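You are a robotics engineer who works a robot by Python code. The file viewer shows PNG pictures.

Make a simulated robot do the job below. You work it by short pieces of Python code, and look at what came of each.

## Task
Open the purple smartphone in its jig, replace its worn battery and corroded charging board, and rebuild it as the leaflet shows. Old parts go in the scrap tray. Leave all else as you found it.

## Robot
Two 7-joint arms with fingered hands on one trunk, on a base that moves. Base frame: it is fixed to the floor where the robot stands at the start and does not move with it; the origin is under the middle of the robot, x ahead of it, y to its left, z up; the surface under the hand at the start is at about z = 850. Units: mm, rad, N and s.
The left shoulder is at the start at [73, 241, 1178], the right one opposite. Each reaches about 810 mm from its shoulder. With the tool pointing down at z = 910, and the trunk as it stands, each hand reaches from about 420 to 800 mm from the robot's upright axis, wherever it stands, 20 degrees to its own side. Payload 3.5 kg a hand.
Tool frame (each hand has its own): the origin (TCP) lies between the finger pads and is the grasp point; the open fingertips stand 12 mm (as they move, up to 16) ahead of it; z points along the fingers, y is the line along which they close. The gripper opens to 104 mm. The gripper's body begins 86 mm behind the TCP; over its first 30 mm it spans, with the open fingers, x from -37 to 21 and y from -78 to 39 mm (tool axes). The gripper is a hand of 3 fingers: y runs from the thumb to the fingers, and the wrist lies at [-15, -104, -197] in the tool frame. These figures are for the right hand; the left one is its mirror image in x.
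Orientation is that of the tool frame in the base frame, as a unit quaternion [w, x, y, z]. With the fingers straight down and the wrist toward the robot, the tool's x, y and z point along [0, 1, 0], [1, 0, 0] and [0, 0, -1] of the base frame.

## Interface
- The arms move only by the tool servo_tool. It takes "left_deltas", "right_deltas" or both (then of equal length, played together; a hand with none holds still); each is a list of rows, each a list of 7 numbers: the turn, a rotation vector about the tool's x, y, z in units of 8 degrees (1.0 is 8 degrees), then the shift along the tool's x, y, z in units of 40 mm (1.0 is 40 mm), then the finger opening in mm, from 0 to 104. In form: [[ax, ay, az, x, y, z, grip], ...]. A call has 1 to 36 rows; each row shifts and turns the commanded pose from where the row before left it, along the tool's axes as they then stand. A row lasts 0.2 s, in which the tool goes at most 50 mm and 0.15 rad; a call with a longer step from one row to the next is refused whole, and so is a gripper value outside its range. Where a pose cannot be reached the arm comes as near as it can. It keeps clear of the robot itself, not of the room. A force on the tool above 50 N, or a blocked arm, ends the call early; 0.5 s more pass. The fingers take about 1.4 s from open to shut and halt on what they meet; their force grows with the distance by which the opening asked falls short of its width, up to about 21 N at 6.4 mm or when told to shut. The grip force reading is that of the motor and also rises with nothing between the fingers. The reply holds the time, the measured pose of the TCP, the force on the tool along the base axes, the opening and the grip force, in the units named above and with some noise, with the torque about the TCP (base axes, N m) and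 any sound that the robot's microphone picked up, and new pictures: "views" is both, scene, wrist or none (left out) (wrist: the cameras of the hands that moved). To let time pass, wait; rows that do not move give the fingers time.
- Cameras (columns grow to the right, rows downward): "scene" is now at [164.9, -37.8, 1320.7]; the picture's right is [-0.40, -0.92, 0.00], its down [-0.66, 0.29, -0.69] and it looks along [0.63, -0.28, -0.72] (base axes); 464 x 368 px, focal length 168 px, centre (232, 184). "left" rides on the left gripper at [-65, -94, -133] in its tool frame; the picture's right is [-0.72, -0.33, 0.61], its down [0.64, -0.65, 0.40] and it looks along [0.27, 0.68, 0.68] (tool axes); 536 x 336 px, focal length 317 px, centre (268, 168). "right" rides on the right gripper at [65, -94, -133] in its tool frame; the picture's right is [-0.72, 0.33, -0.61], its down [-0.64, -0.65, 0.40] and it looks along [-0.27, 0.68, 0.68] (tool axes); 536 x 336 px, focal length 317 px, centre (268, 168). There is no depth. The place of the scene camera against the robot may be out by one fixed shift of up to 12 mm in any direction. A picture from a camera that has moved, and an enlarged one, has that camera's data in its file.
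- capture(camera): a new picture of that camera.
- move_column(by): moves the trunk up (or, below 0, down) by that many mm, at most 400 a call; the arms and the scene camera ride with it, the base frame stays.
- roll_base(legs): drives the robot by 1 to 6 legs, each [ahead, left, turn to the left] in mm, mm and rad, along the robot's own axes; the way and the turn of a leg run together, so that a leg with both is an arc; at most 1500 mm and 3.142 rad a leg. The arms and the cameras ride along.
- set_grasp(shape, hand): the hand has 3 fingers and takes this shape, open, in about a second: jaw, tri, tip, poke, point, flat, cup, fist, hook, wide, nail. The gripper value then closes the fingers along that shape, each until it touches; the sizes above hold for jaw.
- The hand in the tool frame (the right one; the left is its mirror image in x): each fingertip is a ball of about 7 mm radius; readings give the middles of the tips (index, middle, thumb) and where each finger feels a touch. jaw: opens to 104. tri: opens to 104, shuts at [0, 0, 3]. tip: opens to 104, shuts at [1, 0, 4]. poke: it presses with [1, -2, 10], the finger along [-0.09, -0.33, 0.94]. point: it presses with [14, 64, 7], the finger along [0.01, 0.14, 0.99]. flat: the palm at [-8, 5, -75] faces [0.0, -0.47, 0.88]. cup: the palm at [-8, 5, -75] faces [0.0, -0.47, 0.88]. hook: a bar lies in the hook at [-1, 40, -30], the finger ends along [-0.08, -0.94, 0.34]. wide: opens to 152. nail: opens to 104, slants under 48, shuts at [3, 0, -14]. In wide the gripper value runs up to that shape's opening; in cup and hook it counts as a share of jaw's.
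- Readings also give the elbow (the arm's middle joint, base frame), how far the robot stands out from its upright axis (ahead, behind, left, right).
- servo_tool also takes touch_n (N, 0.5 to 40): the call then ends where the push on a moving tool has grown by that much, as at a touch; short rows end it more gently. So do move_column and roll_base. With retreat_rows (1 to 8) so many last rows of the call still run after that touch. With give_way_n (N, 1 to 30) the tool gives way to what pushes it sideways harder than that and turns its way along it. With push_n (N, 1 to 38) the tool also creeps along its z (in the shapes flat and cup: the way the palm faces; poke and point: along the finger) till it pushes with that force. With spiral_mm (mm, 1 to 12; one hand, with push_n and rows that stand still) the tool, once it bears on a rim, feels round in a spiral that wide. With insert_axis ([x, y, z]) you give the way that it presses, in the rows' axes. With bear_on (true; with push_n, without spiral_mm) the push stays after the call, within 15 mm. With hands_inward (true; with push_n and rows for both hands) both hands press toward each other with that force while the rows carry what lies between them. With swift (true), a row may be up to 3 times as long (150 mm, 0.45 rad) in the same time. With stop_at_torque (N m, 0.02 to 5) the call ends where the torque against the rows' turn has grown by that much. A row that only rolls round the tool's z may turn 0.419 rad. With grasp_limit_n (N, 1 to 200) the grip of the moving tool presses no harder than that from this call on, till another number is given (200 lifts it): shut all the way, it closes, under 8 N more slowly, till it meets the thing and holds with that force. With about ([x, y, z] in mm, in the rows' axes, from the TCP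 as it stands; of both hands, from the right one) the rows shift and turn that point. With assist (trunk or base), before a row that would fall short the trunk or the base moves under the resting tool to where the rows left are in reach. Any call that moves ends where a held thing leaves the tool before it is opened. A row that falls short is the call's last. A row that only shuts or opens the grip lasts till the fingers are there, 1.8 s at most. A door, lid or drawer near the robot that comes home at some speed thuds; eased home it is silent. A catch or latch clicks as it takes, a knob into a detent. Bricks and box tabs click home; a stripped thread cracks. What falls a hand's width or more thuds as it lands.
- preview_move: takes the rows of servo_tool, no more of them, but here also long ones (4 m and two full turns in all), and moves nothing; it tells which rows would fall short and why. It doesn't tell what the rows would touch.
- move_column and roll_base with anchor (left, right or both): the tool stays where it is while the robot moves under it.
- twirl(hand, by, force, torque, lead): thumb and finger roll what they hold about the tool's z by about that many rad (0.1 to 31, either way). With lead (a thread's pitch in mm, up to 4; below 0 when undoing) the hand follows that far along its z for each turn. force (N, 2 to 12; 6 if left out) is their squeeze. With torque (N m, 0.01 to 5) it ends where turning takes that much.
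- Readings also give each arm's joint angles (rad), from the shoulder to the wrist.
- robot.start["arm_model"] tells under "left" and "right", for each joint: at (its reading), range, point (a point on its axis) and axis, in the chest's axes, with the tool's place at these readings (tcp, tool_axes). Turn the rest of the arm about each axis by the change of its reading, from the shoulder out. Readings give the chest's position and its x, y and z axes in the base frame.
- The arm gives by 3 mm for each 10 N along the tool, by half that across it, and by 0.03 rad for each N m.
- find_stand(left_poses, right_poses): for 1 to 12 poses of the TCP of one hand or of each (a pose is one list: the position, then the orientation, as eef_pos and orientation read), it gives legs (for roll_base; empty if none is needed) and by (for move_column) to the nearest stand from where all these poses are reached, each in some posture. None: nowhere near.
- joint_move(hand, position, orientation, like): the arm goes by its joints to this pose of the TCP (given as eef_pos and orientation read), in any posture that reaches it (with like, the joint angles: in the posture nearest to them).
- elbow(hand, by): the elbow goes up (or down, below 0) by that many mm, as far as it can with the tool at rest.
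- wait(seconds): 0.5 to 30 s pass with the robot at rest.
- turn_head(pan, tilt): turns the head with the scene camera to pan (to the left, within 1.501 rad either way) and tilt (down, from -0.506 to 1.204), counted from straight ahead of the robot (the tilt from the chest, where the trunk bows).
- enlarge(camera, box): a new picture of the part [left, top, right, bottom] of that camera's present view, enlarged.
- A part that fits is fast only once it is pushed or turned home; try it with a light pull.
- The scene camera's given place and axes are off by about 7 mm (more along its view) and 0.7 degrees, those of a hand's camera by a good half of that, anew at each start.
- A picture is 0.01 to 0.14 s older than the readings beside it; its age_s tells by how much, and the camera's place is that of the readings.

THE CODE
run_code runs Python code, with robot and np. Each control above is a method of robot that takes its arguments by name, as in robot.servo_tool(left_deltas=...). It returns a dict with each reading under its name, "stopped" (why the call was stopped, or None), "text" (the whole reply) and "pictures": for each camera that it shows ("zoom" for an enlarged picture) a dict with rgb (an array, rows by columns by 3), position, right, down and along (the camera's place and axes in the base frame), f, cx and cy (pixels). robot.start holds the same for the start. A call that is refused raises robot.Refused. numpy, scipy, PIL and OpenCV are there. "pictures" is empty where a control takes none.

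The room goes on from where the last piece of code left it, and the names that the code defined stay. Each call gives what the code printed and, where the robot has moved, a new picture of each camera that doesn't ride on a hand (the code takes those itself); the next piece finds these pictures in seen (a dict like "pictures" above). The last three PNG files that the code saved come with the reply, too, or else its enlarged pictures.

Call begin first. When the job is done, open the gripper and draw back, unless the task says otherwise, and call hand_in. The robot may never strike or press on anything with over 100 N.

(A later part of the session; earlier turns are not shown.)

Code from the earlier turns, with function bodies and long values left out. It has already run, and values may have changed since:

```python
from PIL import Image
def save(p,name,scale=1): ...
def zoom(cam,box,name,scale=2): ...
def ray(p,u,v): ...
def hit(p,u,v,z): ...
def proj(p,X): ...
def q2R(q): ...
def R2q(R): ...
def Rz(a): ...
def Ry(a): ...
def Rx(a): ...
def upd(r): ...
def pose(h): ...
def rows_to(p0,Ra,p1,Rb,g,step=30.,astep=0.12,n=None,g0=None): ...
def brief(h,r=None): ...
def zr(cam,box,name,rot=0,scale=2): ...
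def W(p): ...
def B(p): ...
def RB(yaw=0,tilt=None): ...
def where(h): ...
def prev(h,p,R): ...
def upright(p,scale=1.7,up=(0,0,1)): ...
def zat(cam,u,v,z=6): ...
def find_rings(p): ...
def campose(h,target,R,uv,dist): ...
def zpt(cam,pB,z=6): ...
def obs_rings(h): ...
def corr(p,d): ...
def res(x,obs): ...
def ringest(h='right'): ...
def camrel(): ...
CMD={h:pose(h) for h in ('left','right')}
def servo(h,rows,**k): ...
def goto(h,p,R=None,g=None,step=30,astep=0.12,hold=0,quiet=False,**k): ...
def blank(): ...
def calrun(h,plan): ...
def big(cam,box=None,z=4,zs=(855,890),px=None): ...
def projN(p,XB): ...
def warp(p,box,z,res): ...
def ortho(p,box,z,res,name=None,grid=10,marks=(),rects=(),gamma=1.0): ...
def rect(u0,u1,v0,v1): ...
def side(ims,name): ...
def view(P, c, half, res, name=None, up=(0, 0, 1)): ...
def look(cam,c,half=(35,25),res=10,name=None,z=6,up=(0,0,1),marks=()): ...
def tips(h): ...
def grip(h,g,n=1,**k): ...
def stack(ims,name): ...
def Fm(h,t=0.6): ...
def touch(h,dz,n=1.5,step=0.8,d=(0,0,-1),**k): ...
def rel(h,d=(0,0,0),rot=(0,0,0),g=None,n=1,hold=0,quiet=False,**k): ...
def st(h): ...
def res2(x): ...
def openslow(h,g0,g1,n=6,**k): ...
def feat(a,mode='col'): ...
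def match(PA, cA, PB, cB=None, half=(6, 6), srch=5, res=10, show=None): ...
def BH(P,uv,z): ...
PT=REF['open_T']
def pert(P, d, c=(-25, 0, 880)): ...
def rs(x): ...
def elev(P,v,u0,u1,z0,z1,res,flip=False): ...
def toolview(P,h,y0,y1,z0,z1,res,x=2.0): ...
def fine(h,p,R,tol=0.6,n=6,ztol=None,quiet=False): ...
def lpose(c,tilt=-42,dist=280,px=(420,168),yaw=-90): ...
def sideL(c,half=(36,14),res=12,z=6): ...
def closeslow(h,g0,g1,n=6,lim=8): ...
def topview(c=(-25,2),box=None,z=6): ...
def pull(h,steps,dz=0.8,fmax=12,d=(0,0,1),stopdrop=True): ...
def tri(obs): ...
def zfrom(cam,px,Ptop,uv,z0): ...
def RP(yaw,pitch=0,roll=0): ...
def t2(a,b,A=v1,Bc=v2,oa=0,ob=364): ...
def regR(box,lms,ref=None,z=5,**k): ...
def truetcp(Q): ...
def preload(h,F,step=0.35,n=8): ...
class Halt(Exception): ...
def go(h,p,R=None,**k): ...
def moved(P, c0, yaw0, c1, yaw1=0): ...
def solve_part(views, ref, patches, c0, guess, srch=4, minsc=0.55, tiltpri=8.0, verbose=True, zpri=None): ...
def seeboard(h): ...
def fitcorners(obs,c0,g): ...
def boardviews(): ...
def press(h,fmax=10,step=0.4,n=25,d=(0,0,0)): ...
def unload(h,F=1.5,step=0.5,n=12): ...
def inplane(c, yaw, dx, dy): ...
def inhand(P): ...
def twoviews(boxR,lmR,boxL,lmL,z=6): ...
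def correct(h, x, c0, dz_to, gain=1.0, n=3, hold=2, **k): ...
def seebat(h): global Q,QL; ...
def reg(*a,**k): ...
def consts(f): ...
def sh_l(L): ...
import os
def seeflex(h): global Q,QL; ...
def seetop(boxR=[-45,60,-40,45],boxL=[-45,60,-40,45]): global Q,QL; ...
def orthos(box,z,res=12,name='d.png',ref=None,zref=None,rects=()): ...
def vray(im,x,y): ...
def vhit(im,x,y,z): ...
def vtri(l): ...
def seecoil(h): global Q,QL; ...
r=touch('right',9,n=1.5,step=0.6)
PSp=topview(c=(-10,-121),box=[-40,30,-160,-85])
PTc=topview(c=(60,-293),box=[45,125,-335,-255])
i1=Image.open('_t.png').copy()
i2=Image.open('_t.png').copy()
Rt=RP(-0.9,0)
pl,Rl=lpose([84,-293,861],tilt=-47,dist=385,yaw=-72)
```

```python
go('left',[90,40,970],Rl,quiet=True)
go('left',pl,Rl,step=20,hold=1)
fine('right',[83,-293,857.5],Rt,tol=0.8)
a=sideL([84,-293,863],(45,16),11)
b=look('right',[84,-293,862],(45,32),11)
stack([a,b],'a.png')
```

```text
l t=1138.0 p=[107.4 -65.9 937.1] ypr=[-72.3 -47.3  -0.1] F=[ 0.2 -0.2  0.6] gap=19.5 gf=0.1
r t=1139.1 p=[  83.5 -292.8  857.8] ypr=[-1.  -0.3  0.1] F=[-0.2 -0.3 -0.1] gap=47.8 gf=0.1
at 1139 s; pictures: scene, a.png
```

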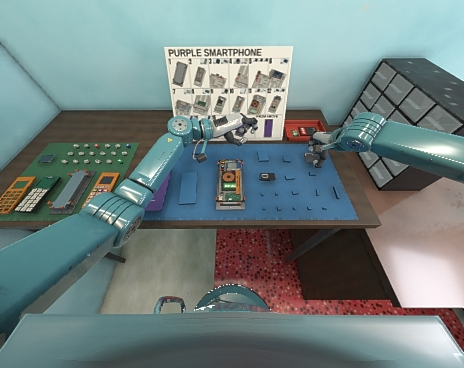

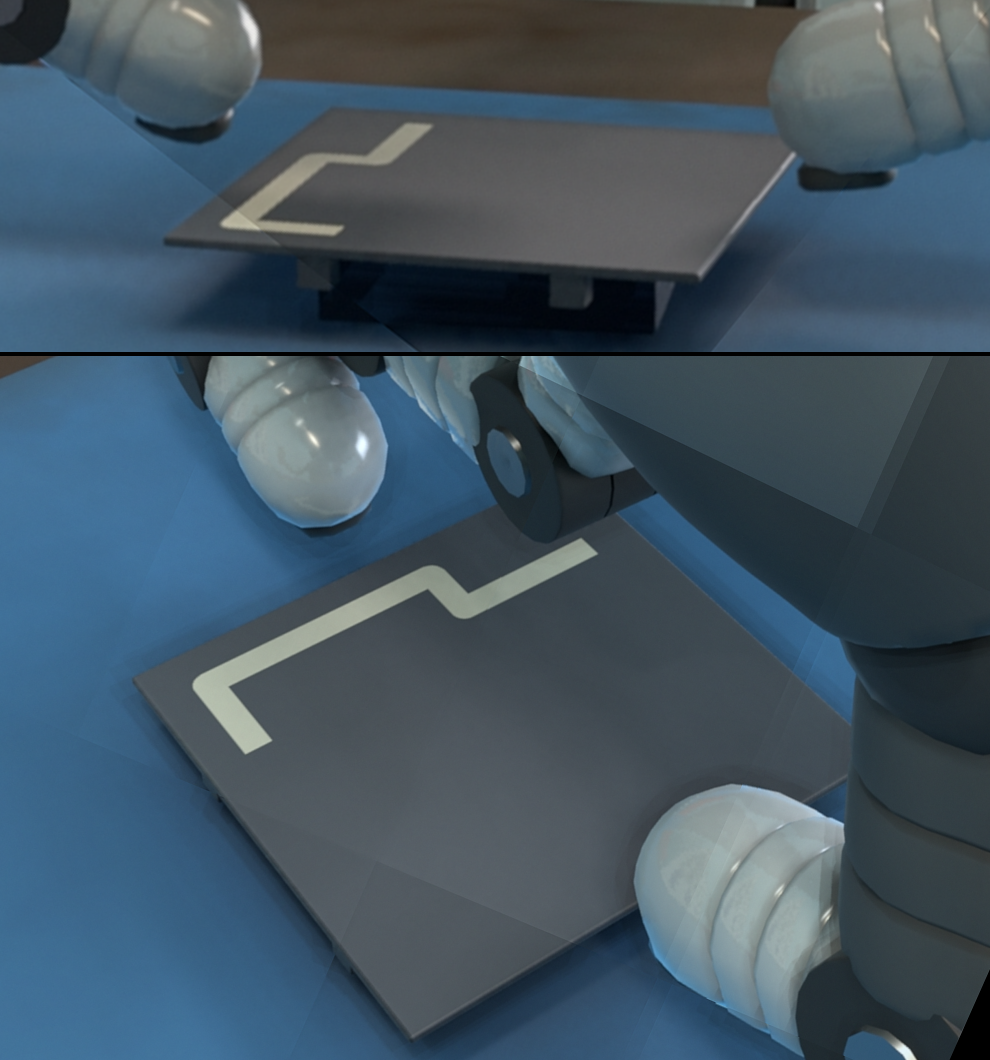

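```python
fl=vtri([(a,165,238),(b,132,680-356)]); nl=vtri([(a,700,276),(b,414,1037-356)]); e1=vtri([(a,434,125),(b,597,552-356)])
print(fl,nl,e1)
ex=(fl[0]-nl[0])/np.linalg.norm(fl[0]-nl[0]); ey=np.cross([0,0,1],ex)
cc=(fl[0]+nl[0])/2-25.4*ey; print('centre',cc,'len',np.linalg.norm(fl[0]-nl[0]))
print('index nail front',vtri([(a,230,124),(b,345,528-356)]))
print('ball centres',vtri([(a,186,52),(b,310,452-356)]),vtri([(a,850,92),(b,715,875-356)]), tips('right'))
```

```text
(array([ 107.08, -268.11,  861.89]), [0.34, 0.34]) (array([  59.97, -267.55,  861.92]), [0.05, 0.05]) (array([  94.73, -313.07,  862.37]), [0.28, 0.28])
centre [  83.22 -293.22  861.9 ] len 47.114775779660896
index nail front (array([ 108.8 , -292.94,  866.19]), [0.41, 0.41])
ball centres (array([ 112.86, -292.26,  873.04]), [0.2, 0.2]) (array([  51.62, -290.43,  873.38]), [0.45, 0.45]) [array([ 113.66, -292.44,  871.47]), array([  78.42, -301.58,  904.06]), array([  52.67, -291.21,  871.83])]
at 1139 s; pictures: none, as the robot has not moved
```

```python
rel('right',(0.6,0.5,0),n=2,hold=1,quiet=True)
r=rel('right',(0,0,-5.9),n=9,hold=2,touch_n=2)
print(r['stopped'])
a=sideL([84,-293,863],(45,16),11)
b=look('right',[84,-293,862],(45,32),11)
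stack([a,b],'a.png')
```

```text
r t=1142.2 p=[  84.6 -293.3  851.7] ypr=[-1.  -0.4  0.2] F=[ 0.   0.1 -0.1] gap=47.8 gf=0.1
None
at 1142 s; pictures: scene, a.png
```

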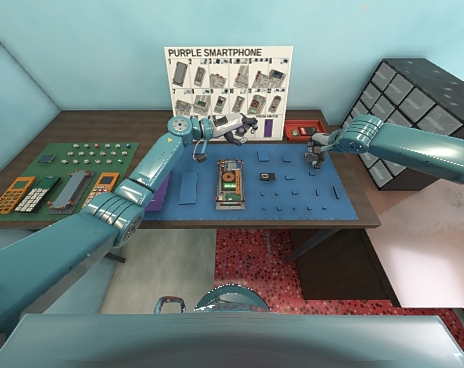

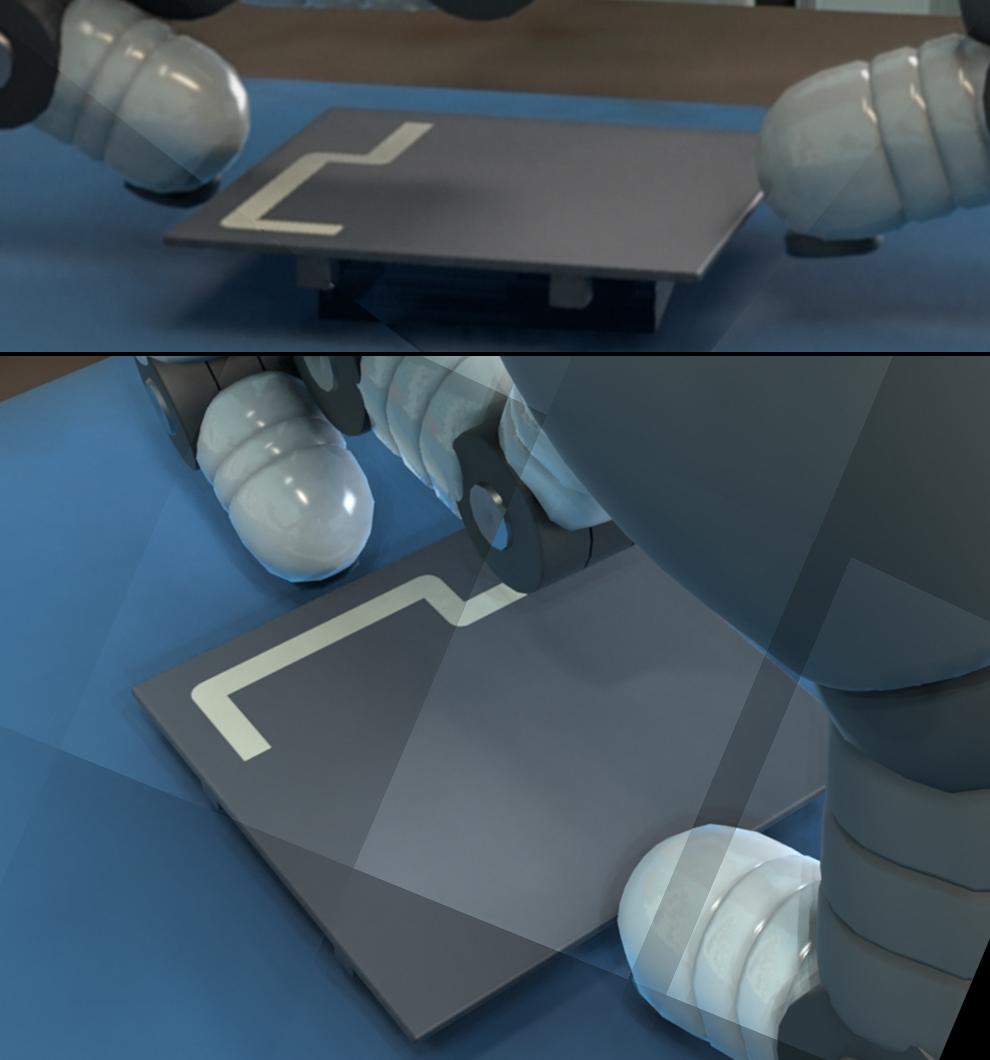

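```python
r=rel('right',(-0.3,0,0.4),rot=(0,1.0,0),n=2,hold=2)
r=grip('right',35,7,grasp_limit_n=3); st('right')
a=sideL([84,-293,863],(45,16),11)
stack([a],'a.png')
```

```text
r t=1143.1 p=[  84.4 -293.   851.8] ypr=[-1.   0.8  0. ] F=[ 0.3 -0.  -0.1] gap=47.8 gf=0.1
r t=1145.1 p=[  84.3 -293.2  852.1] ypr=[-1.1  0.7  0. ] F=[-0.2  0.1  0.7] gap=42.0 gf=3.3 right_touch: [[0.4, 24.8, -10.0], -, [3.1, -22.7, -7.8]]
at 1145 s; pictures: scene, a.png
```

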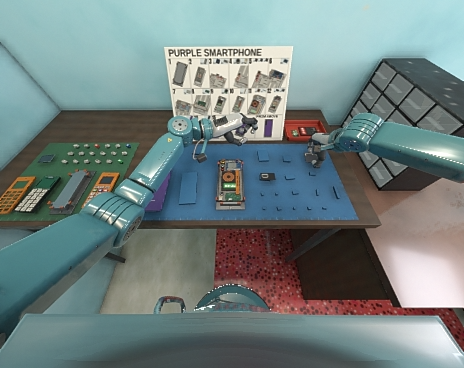

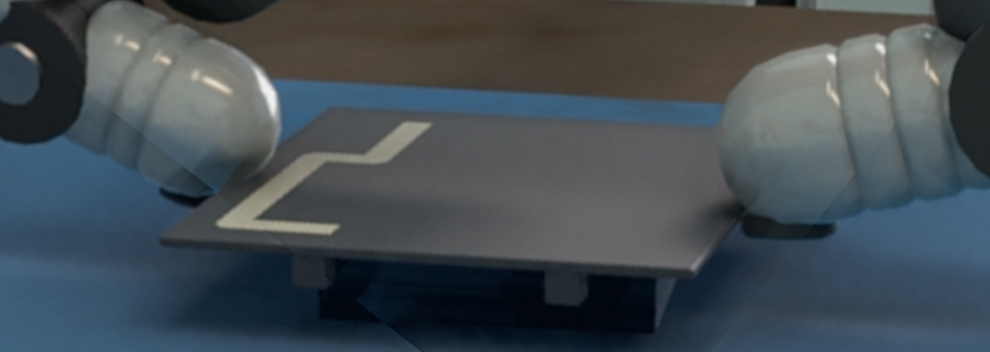

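```python
r=rel('right',(0,0,8),n=5,hold=2)
a=sideL([84,-293,871],(45,16),11)
robot.wait(seconds=2)
a2=sideL([84,-293,871],(45,16),11)
b=look('right',[84,-293,870],(45,32),11)
stack([a,a2,b],'a.png'); st('right')
```

```text
r t=1146.5 p=[  83.2 -292.   856.8] ypr=[-1.1  0.7  0. ] F=[-0.2  0.3  0. ] gap=35.9 gf=3.0 stopped in row 5 (right hand): the held thing left the tool; the commanded pose is now the measured one
r t=1146.5 p=[  83.2 -292.   856.8] ypr=[-1.1  0.7  0. ] F=[-0.2  0.3  0. ] gap=35.9 gf=3.0 stopped in row 5 (right hand): the held thing left the tool; the commanded pose is now the measured one
at 1148 s; pictures: scene, a.png
```

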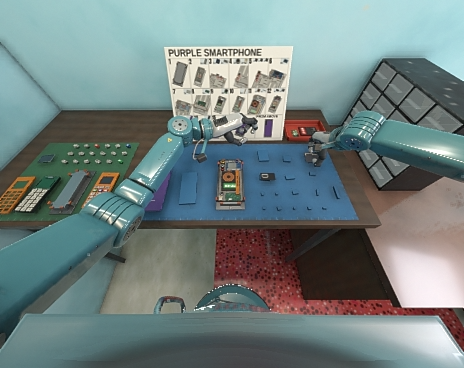

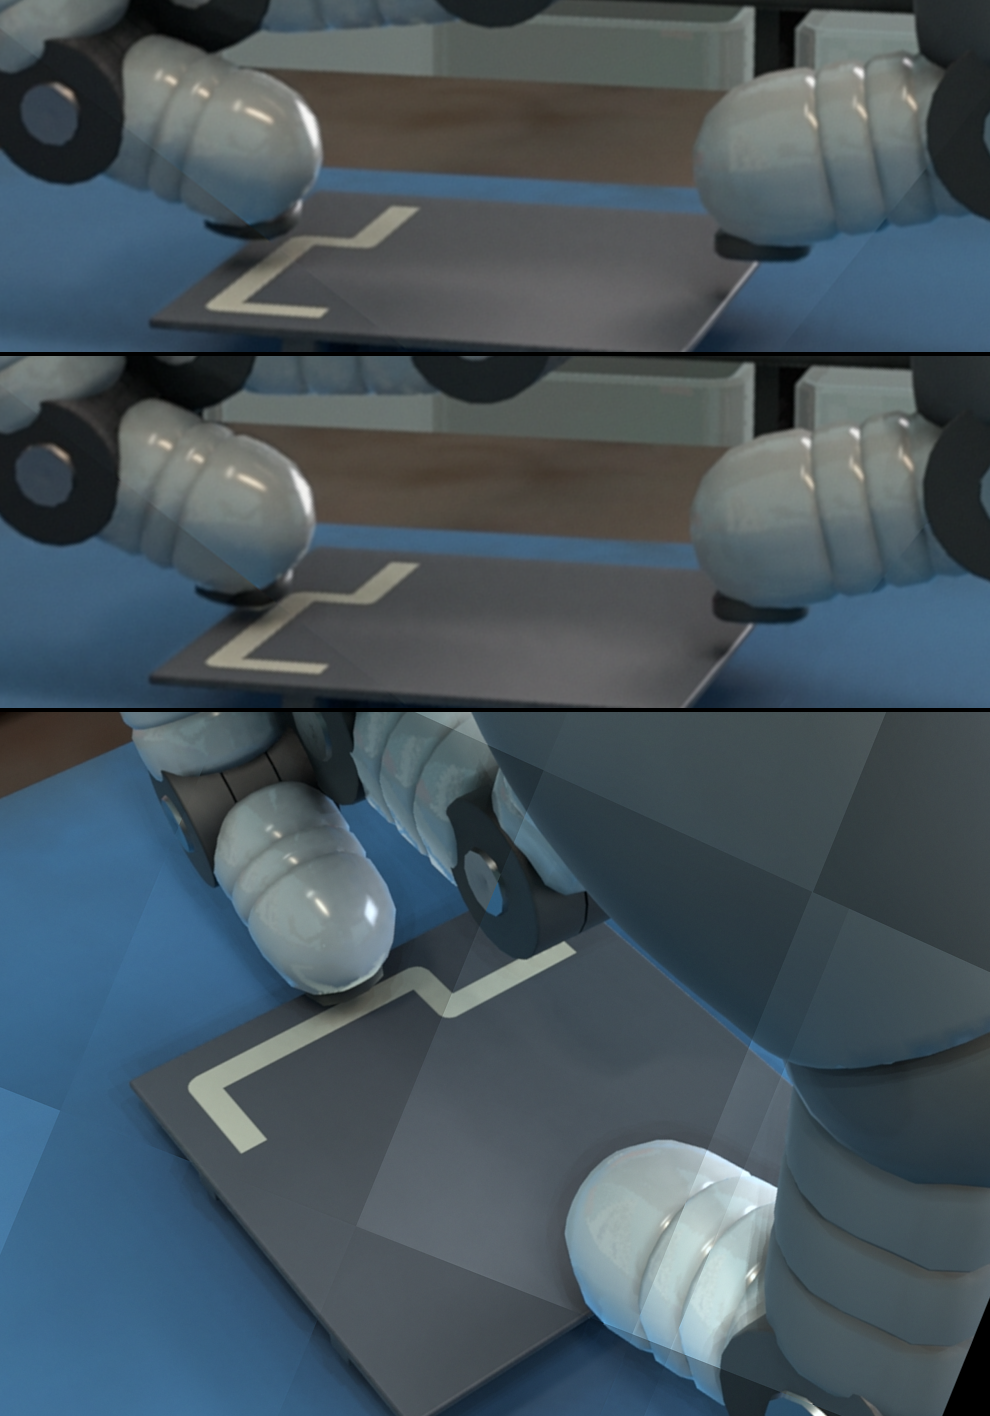

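```python
CMD['right']=pose('right')
r=rel('right',(0,0,2),n=2,g=42,hold=3)
P=big('left',[40,125,-305,-280],z=6,zs=(855,885))
i1=view(P,[107,-293,866],(16,10),30); i2=view(P,[60,-293,866],(16,10),30)
stack([i1,i2],'a.png')
Q_=None
```

```text
r t=1149.8 p=[  83.7 -292.9  859.6] ypr=[-1.1  0.7 -0.1] F=[0.1 0.1 0.1] gap=42.4 gf=0.0
at 1150 s; pictures: scene, a.png
```

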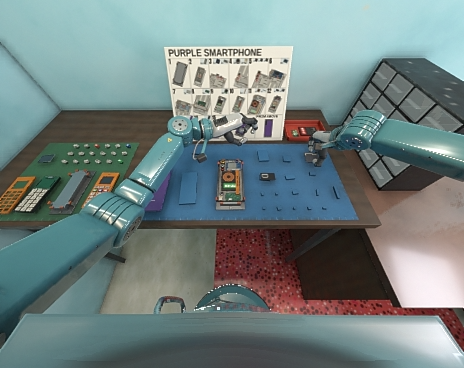

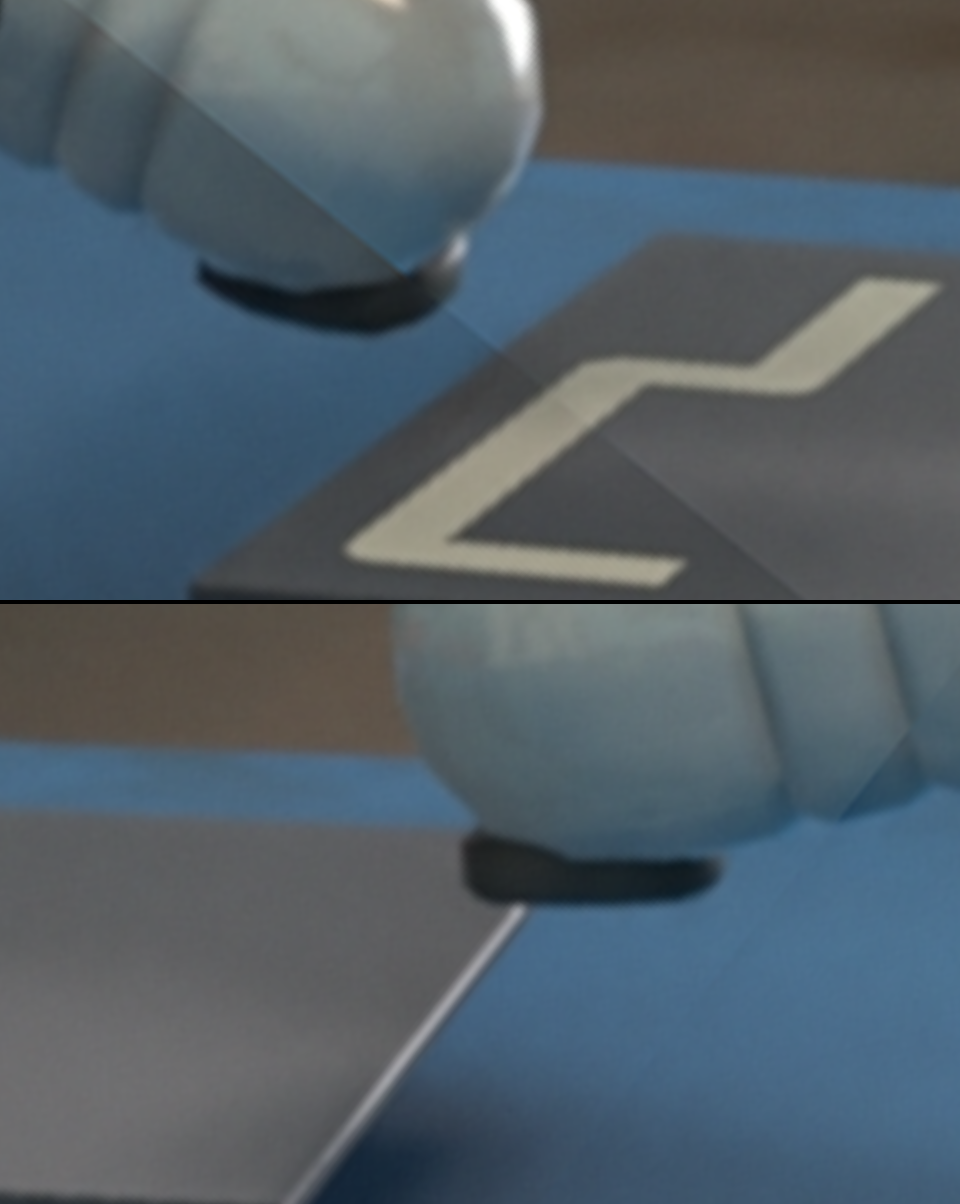

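```python
import re
def touches(n=4,h='right'):
    L=[]
    for i in range(n):
        r=robot.wait(seconds=0.5)
        m=re.search(h+r'_touch[^\[]*(\[\[.*?\]\]|\[.*?\]\])',r['text'])
        t=r.get(h+'_touch')
        L.append(t)
    return L
Rt=RP(-0.9,-1.0)
go('right',[84.6,-293,857],Rt,g=47,step=4,astep=0.03,hold=2,quiet=True)
r=rel('right',(0,0,-4.3),n=7,hold=2,touch_n=2)
print(r['stopped']); print([k for k in r.keys()])
a=sideL([84,-293,863],(45,16),11)
stack([a],'a.png')
```

```text
r t=1152.5 p=[  84.9 -292.5  852.9] ypr=[-1.1 -0.7  0.1] F=[ 0.1 -0.4  0. ] gap=47.6 gf=0.0
None
['stopped', 'text', 'time_s', 'left_eef_pos', 'left_orientation', 'left_ft_force', 'left_mean force', 'left_moment', 'left_finger_gap', 'left_finger_force', 'left_shape', 'left_fingertips', 'left_joint angles', 'left_elbow', 'right_eef_pos', 'right_orientation', 'right_ft_force', 'right_mean force', 'right_moment', 'right_finger_gap', 'right_finger_force', 'right_shape', 'right_fingertips', 'right_joint angles', 'right_elbow', "right joints allow a turn about the tool's z of", 'trunk travel left (down, up)', 'robot x, y, heading', 'stands out', 'chest position', 'chest axes', 'head pan, tilt', 'pictures']
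at 1153 s; pictures: scene, a.png
```

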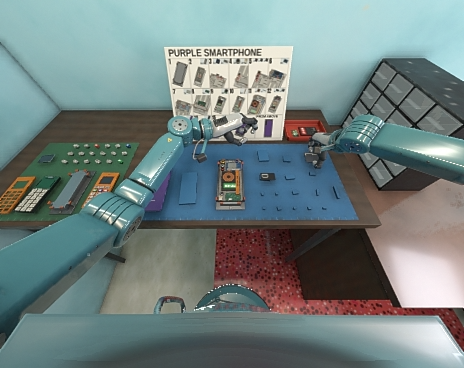

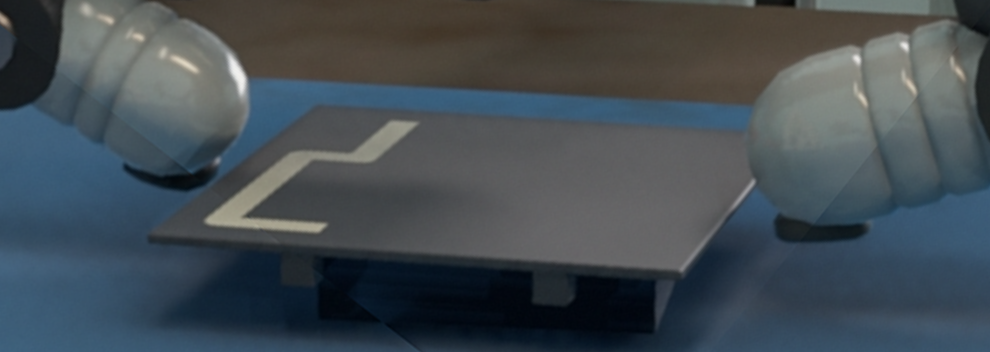

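```python
r=rel('right',(0,0,-0.7),n=2,hold=2)
r=grip('right',33,8,grasp_limit_n=4.5); st('right')
a=sideL([84,-293,863],(45,16),11)
for i in range(3): r=rel('right',(0,0,0),n=1)
r=rel('right',(0,0,3),n=10,hold=2)
a2=sideL([84,-293,863],(45,16),11)
stack([a,a2],'a.png')
```

```text
r t=1153.4 p=[  83.9 -294.6  851.6] ypr=[-1.1 -0.8 -0. ] F=[-0.3 -0.2  0.2] gap=47.6 gf=0.0
r t=1155.6 p=[  83.9 -294.4  851.9] ypr=[-1.  -0.8  0.1] F=[-0.2 -0.   0.6] gap=41.6 gf=4.4 right_touch: [[0.3, 24.6, -8.3], -, [2.5, -22.4, -8.0]]
r t=1155.9 p=[  83.9 -294.4  851.9] ypr=[-1.  -0.8  0.1] F=[-0.2 -0.6  0.7] gap=41.6 gf=4.2 right_touch: [[0.3, 23.7, -9.5], -, [3.0, -22.9, -7.4]]
r t=1156.2 p=[  83.9 -294.4  851.9] ypr=[-1.  -0.8  0.1] F=[-0.   0.4  0.7] gap=41.6 gf=4.4 right_touch: [[-0.1, 24.8, -8.8], -, [2.7, -23.7, -8.3]]
r t=1156.5 p=[  83.9 -294.4  851.9] ypr=[-1.  -0.8  0.1] F=[-0.4 -0.1  0.5] gap=41.6 gf=4.9 right_touch: [[0.1, 24.1, -9.2], -, [2.0, -23.2, -8.2]]
r t=1158.9 p=[  84.6 -294.   854.9] ypr=[-1.  -0.7  0.1] F=[-0.2 -0.2  0.4] gap=31.6 gf=4.7 stopped in row 10 (right hand): the held thing left the tool; the commanded pose is now the measured one
at 1159 s; pictures: scene, a.png
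```

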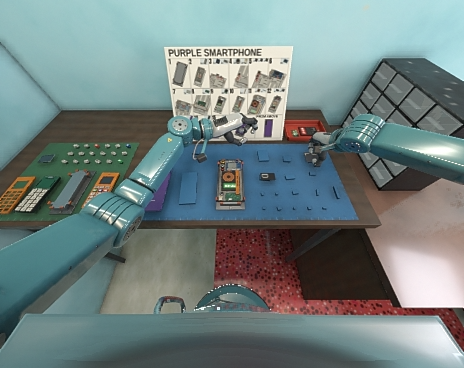

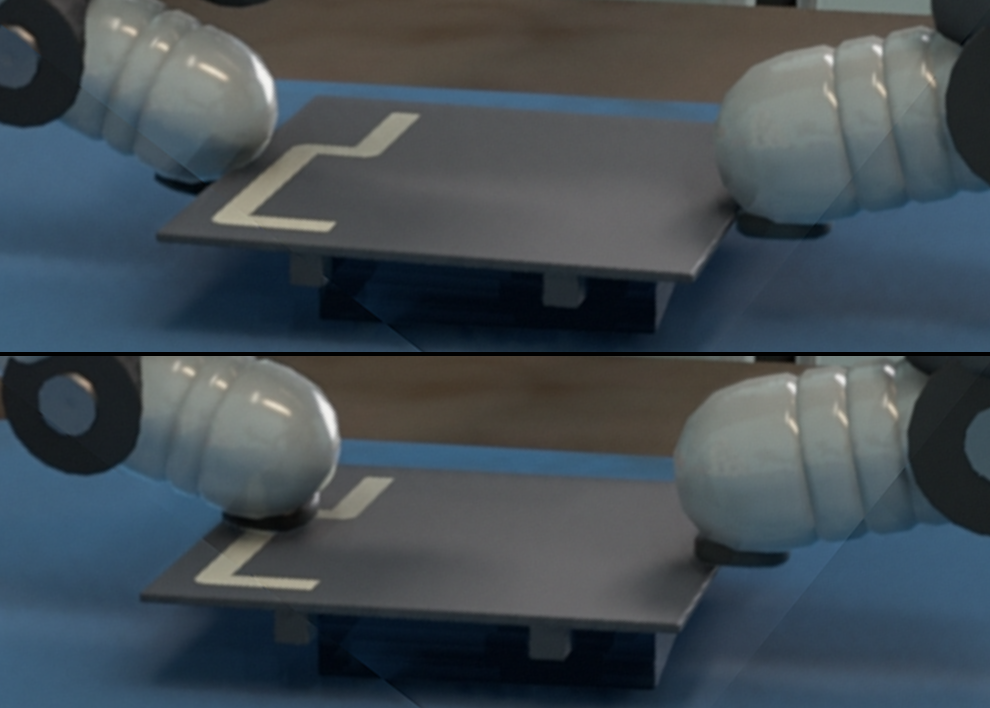

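```python
CMD['right']=pose('right')
r=rel('right',(0,0,2.5),n=2,hold=1,quiet=True)
go('right',[85.8,-293.5,857],Rt,g=47,step=4,astep=0.03,hold=3,quiet=True)
r=rel('right',(0,0,-3.8),n=7,hold=2,touch_n=2)
print(r['stopped'])
a=sideL([84,-293,863],(45,16),11)
stack([a],'a.png')
```

```text
r t=1162.5 p=[  85.4 -293.8  853.4] ypr=[-1.  -0.8  0.1] F=[ 0.2  0.  -0.1] gap=45.7 gf=0.1
None
at 1163 s; pictures: scene, a.png
```

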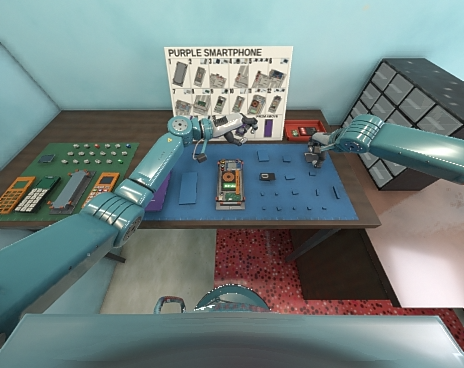

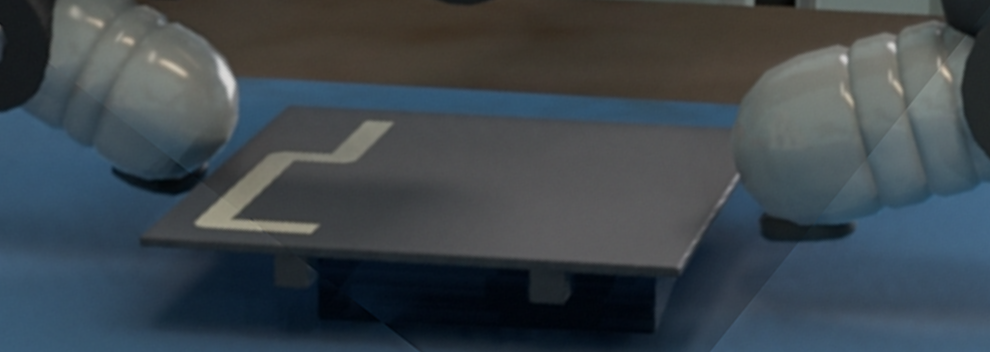

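```python
r=rel('right',(0.6,0,-0.6),rot=(0,0,1),n=2,hold=2)
r=grip('right',38,8,grasp_limit_n=2); st('right')
ims=[sideL([85,-293,862],(45,11),11)]
for i in range(4):
    r=rel('right',(0,0,0.6),n=2,hold=1)
    ims.append(sideL([85,-293,862],(45,11),11))
    if r['stopped']: break
stack(ims,'a.png')
```

```text
r t=1163.4 p=[  86.  -293.1  852.6] ypr=[ 0.3 -1.2 -0. ] F=[-0.5  0.1  0.1] gap=45.7 gf=0.1
r t=1165.4 p=[  85.9 -293.   853.1] ypr=[ 0.2 -1.2 -0. ] F=[-0.4  0.1  0.9] gap=41.7 gf=1.9 right_touch: [[-0.1, 23.4, -6.6], -, [3.5, -22.9, -7.5]]
r t=1166.1 p=[  85.9 -293.   853.1] ypr=[ 0.2 -1.2 -0. ] F=[0.8 0.2 1.1] gap=41.7 gf=2.6 right_touch: [[-0.1, 23.5, -8.1], -, [3.0, -22.6, -7.8]]
r t=1166.8 p=[  86.  -293.2  853.4] ypr=[ 0.2 -1.2 -0. ] F=[0.  0.  0.6] gap=41.7 gf=1.6 right_touch: [[2.0, 24.6, -6.4], -, [3.1, -23.8, -8.7]]
r t=1168.1 p=[  87.3 -292.7  854.4] ypr=[ 0.3 -1.2 -0. ] F=[-0.4 -0.1  0.1] gap=37.6 gf=2.0 stopped in row 3 (right hand): the held thing left the tool; the commanded pose is now the measured one
at 1168 s; pictures: scene, a.png
```

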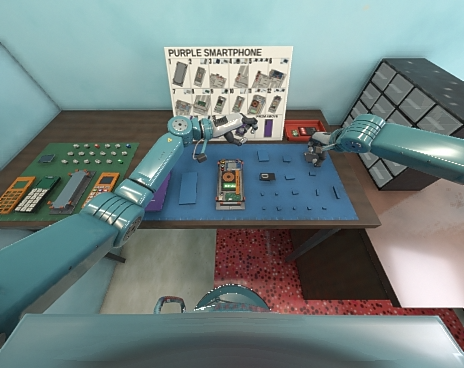

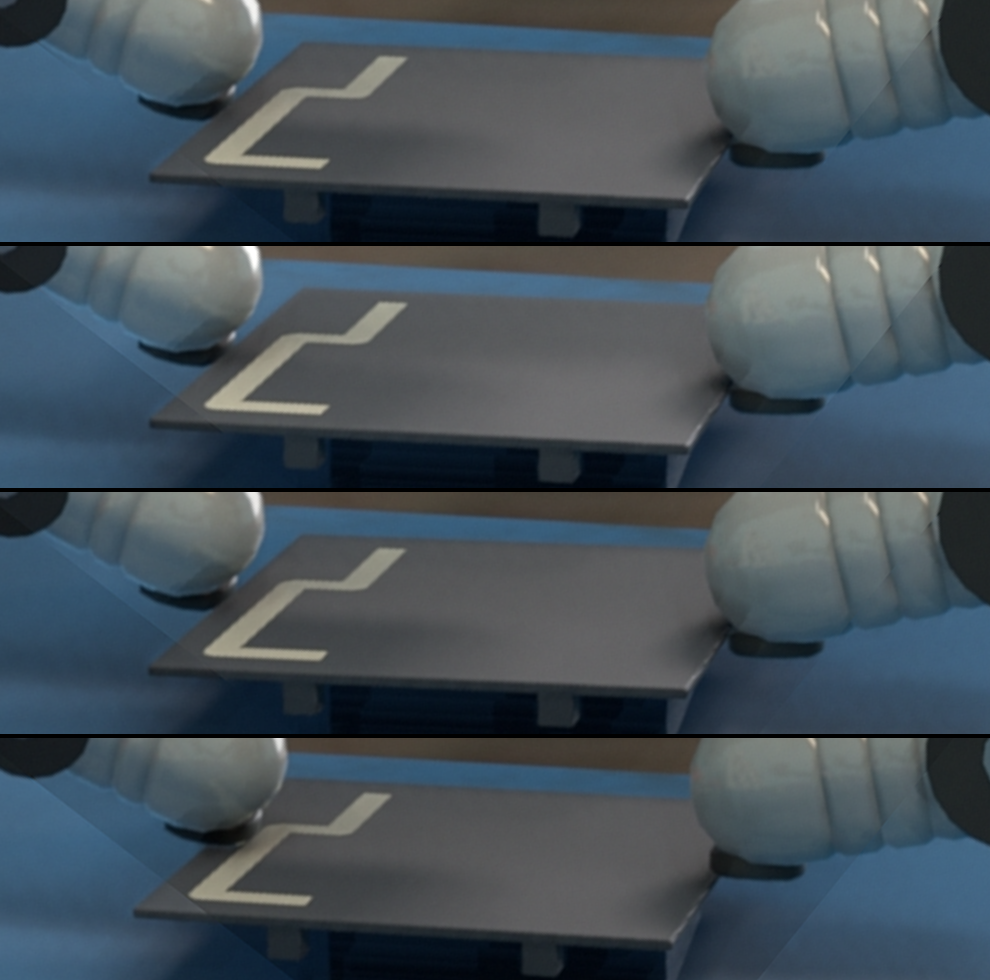

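```python
CMD['right']=pose('right')
r=rel('right',(0,0,3),n=2,hold=1,quiet=True)
r=grip('right',48,4)
a=sideL([86,-293,863],(45,16),11)
b=look('right',[86,-293,862],(45,32),11)
stack([a,b],'a.png'); st('right')
```

```text
r t=1170.1 p=[  86.1 -292.9  857.1] ypr=[ 0.3 -1.1  0. ] F=[ 0.1  0.1 -0.1] gap=48.5 gf=0.0
at 1170 s; pictures: scene, a.png
```

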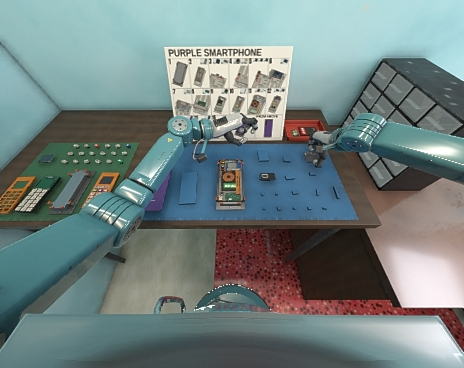

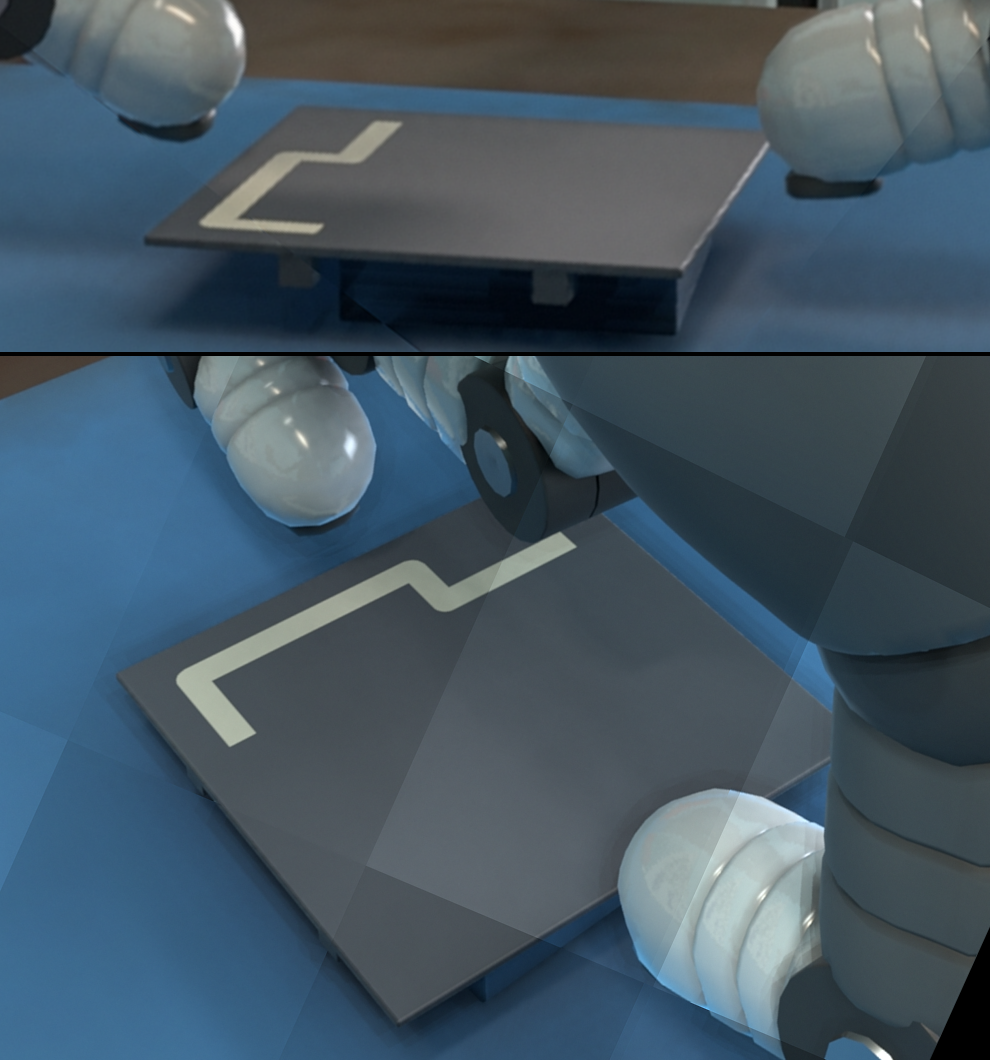

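```python
fl=vtri([(a,145,238),(b,117,675-356)]); nl=vtri([(a,681,271),(b,400,1021-356)]); e1=vtri([(a,403,123),(b,576,546-356)])
print(fl,nl,e1)
ex=(fl[0]-nl[0])/np.linalg.norm(fl[0]-nl[0]); ey=np.cross([0,0,1],ex)
cc=(fl[0]+nl[0])/2-25.4*ey; print('centre',cc,'len',np.linalg.norm(fl[0]-nl[0]),'yaw',np.degrees(np.arctan2(ex[1],ex[0])))
print('rest corner',vtri([(a,677,333),(b,486,1001-356)]), 'far corner',vhit(a,341,321,853))
print('rest near face',vhit(b,600,935-356,853))
print('index nail front',vtri([(a,213,122),(b,335,527-356)]))
print('ball centres',vtri([(a,170,50),(b,300,452-356)]),vtri([(a,838,100),(b,700,880-356)]), tips('right'))
```

```text
(array([ 110.25, -266.86,  861.94]), [0.54, 0.54]) (array([  63.28, -267.76,  862.11]), [0.28, 0.28]) (array([  99.43, -311.88,  862.51]), [0.52, 0.52])
centre [  87.25 -292.7   862.03] len 46.97483273086277 yaw 1.0952007472161056
rest corner (array([  65.49, -277.45,  853.78]), [0.34, 0.34]) far corner [  96.07 -277.13  853.  ]
rest near face [  65.39 -289.78  853.  ]
index nail front (array([ 111.94, -291.88,  866.33]), [0.68, 0.68])
ball centres (array([ 115.84, -291.03,  873.2 ]), [0.48, 0.48]) (array([  54.3 , -289.99,  872.63]), [0.16, 0.16]) [array([ 116.9 , -291.72,  871.72]), array([  80.39, -301.8 ,  903.89]), array([  53.52, -292.41,  870.35])]
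at 1170 s; pictures: none, as the robot has not moved
```

```python
r=rel('right',(0.2,-0.3,-5.5),rot=(0,0.8,0.5),n=10,hold=2,touch_n=2)
print(r['stopped'])
a=sideL([86,-293,863],(45,16),11)
stack([a],'a.png')
```

```text
r t=1172.7 p=[  85.9 -293.6  852.3] ypr=[ 0.7 -0.6  0. ] F=[-0.5 -0.1  0.4] gap=48.5 gf=0.0
None
at 1173 s; pictures: scene, a.png
```

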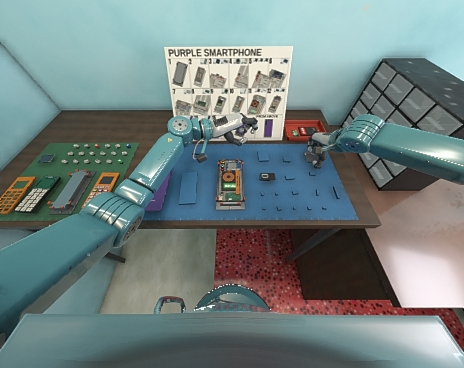

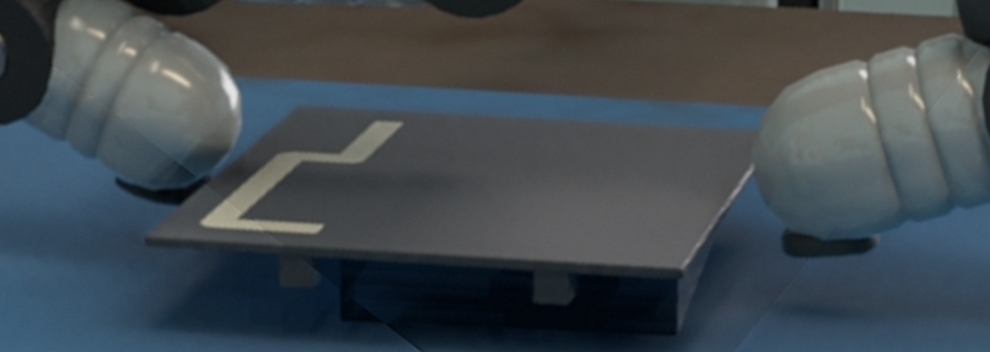

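```python
r=grip('right',38,8,grasp_limit_n=2); st('right')
ims=[sideL([85,-293,863],(45,11),11)]
for i in range(4):
    r=rel('right',(0,0,0.8),n=3,hold=1)
    ims.append(sideL([85,-293,863],(45,11),11))
    if r['stopped']: break
stack(ims,'a.png')
```

```text
r t=1174.7 p=[  87.  -293.7  852.2] ypr=[ 0.7 -0.3 -0. ] F=[ 0.4 -0.2  1.2] gap=41.2 gf=2.1 right_touch: [[-2.1, 24.4, -8.5], -, [2.4, -24.1, -7.2]]
r t=1175.6 p=[  86.9 -293.7  852.3] ypr=[ 0.7 -0.3 -0. ] F=[0.  0.5 1.4] gap=41.3 gf=1.5 right_touch: [[-1.3, 24.0, -8.7], -, [1.5, -24.3, -8.0]]
r t=1176.6 p=[  86.9 -292.2  853.7] ypr=[ 0.7 -0.3 -0. ] F=[ 0.3 -0.8  0.6] gap=41.0 gf=2.1 right_touch: [[-3.3, 23.8, -6.5], -, [1.8, -24.4, -8.2]]
r t=1177.5 p=[  87.2 -292.2  853.9] ypr=[ 0.7 -0.3 -0. ] F=[ 0.4  0.3 -1.2] gap=41.0 gf=2.0 right_touch: [[-2.8, 23.5, -6.4], -, [1.7, -24.0, -7.9]]
r t=1178.4 p=[  86.2 -293.1  854.7] ypr=[ 0.7 -0.3 -0. ] F=[-0.5 -0.1  0.8] gap=41.0 gf=2.0 right_touch: [[-3.5, 23.5, -7.5], -, [2.2, -24.2, -8.0]]
at 1178 s; pictures: scene, a.png
```

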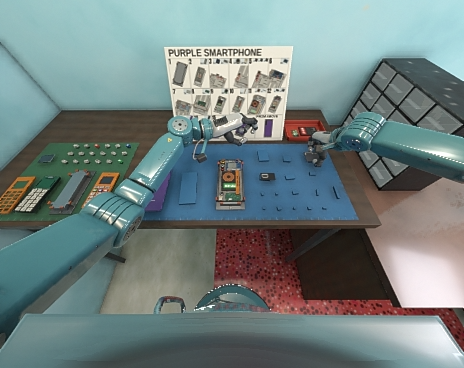

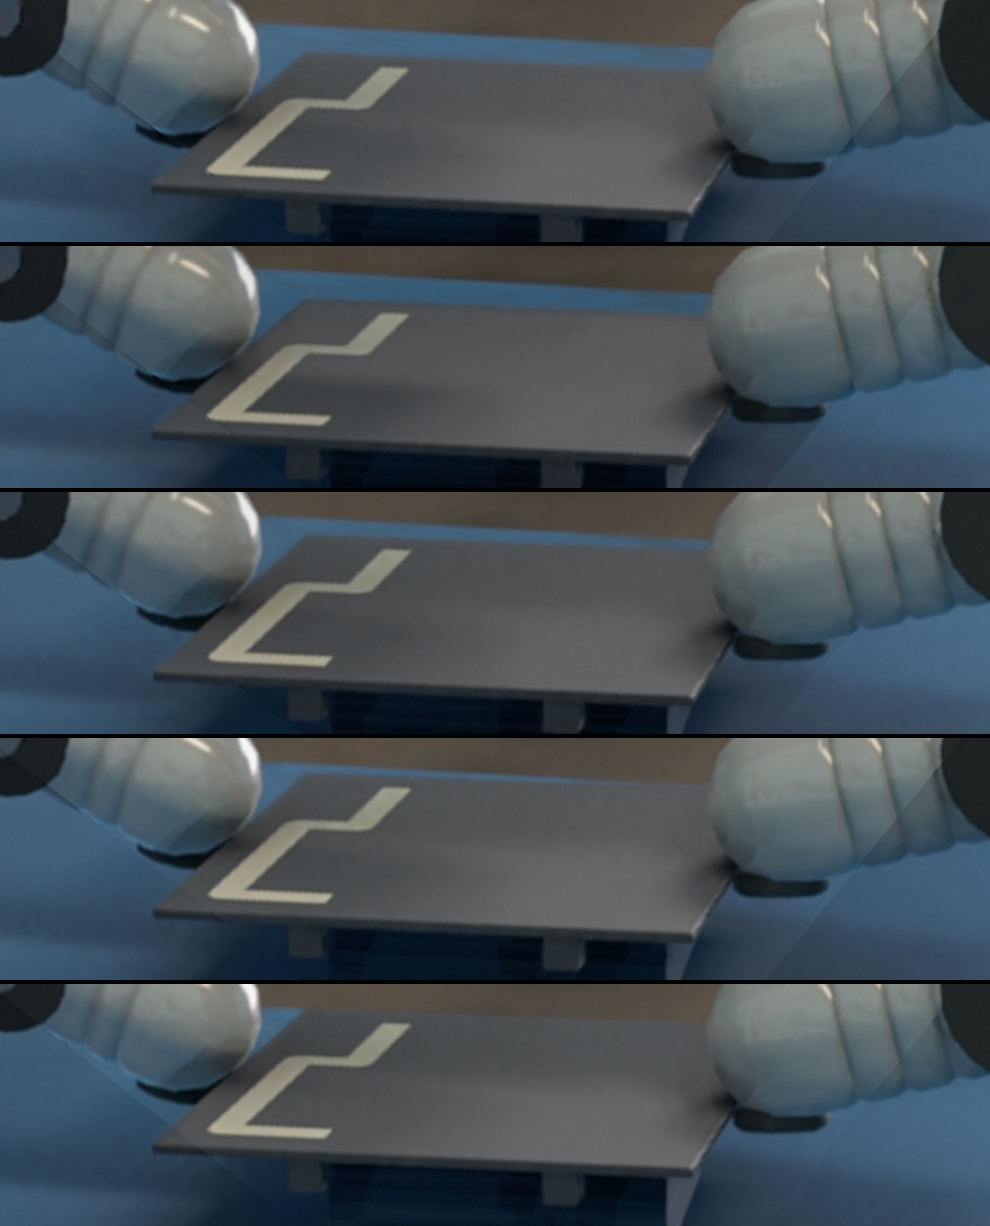

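```python
ims=[sideL([85,-293,864],(45,11),11)]
for i in range(2):
    r=robot.wait(seconds=5); r=rel('right',(0,0,0),n=1)
    ims.append(sideL([85,-293,864],(45,11),11))
stack(ims,'a.png')
```

```text
r t=1183.7 p=[  86.2 -293.1  854.7] ypr=[ 0.7 -0.3 -0. ] F=[ 0.1 -0.2  0.3] gap=41.0 gf=1.9 right_touch: [[-2.5, 24.2, -7.2], -, [1.6, -24.0, -8.1]]
r t=1189.0 p=[  86.2 -293.1  854.7] ypr=[ 0.7 -0.3 -0. ] F=[-0.2  0.3 -0.3] gap=41.0 gf=1.8 right_touch: [[-3.0, 24.0, -7.3], -, [1.6, -23.7, -7.8]]
at 1189 s; pictures: scene, a.png
```

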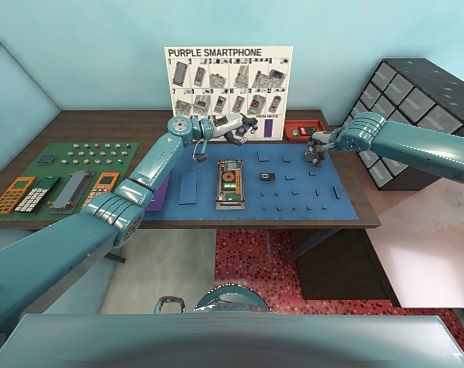

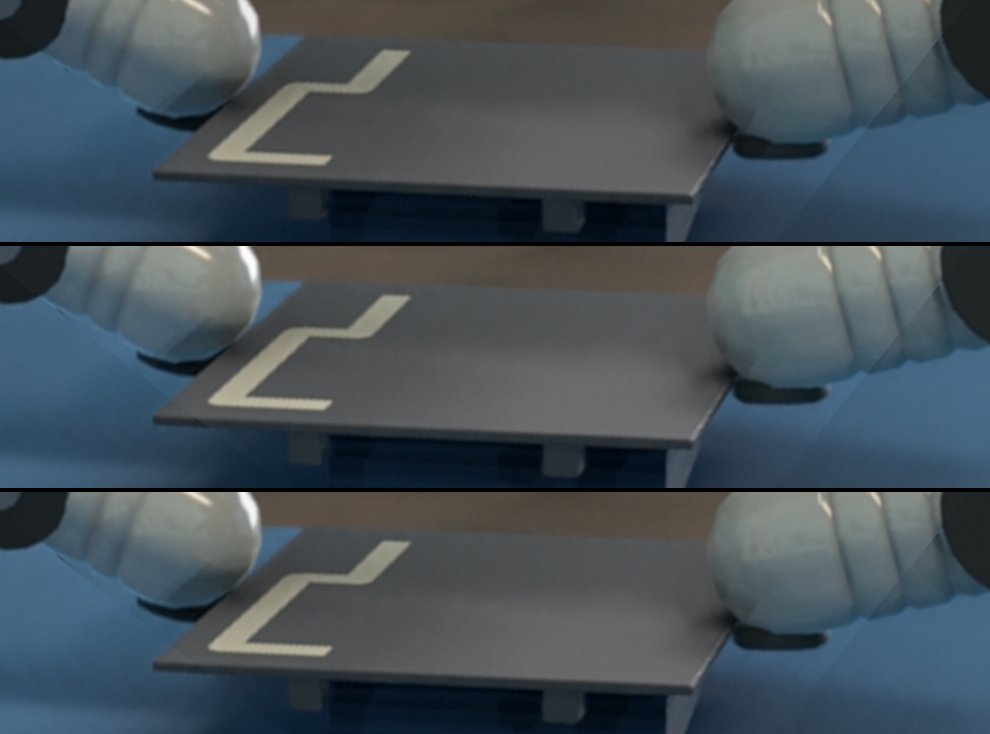

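```python
pl2,Rl2=lpose([32,-9,882],tilt=-38,dist=290,yaw=-82)
print(pl2)
go('left',[100,30,970],Rl,quiet=True)
go('left',pl2,Rl2,quiet=True)
Rt=RP(0.7,-0.3)
go('right',[86.5,-293,865],Rt,step=2,quiet=True)
go('right',[80,-270,866],Rt,step=6,quiet=True)
go('right',[50,-110,868],Rt,step=12,quiet=True)
go('right',[40,-85,887],Rt,step=7,quiet=True)
go('right',[32,-9,887],RP(-0.3,-0.3),step=9,hold=2)
Pr=big('right',[-50,65,-40,45],z=6,zs=(872,897))
Pl=big('left',[-50,65,-40,45],z=6,zs=(872,897))
stack([view(Pl,[15,-5,886],(70,28),7),view(Pr,[15,-5,886],(70,45),7)],'a.png')
```

```text
[100.76 110.53 951.76]
r t=1200.8 p=[ 29.4  -7.9 887.7] ypr=[-0.4 -0.1 -0.1] F=[-0.2  0.2 -0.1] gap=41.0 gf=2.0 right_touch: [[-3.7, 23.8, -7.2], -, [1.7, -23.7, -8.4]]
at 1201 s; pictures: scene, a.png
```

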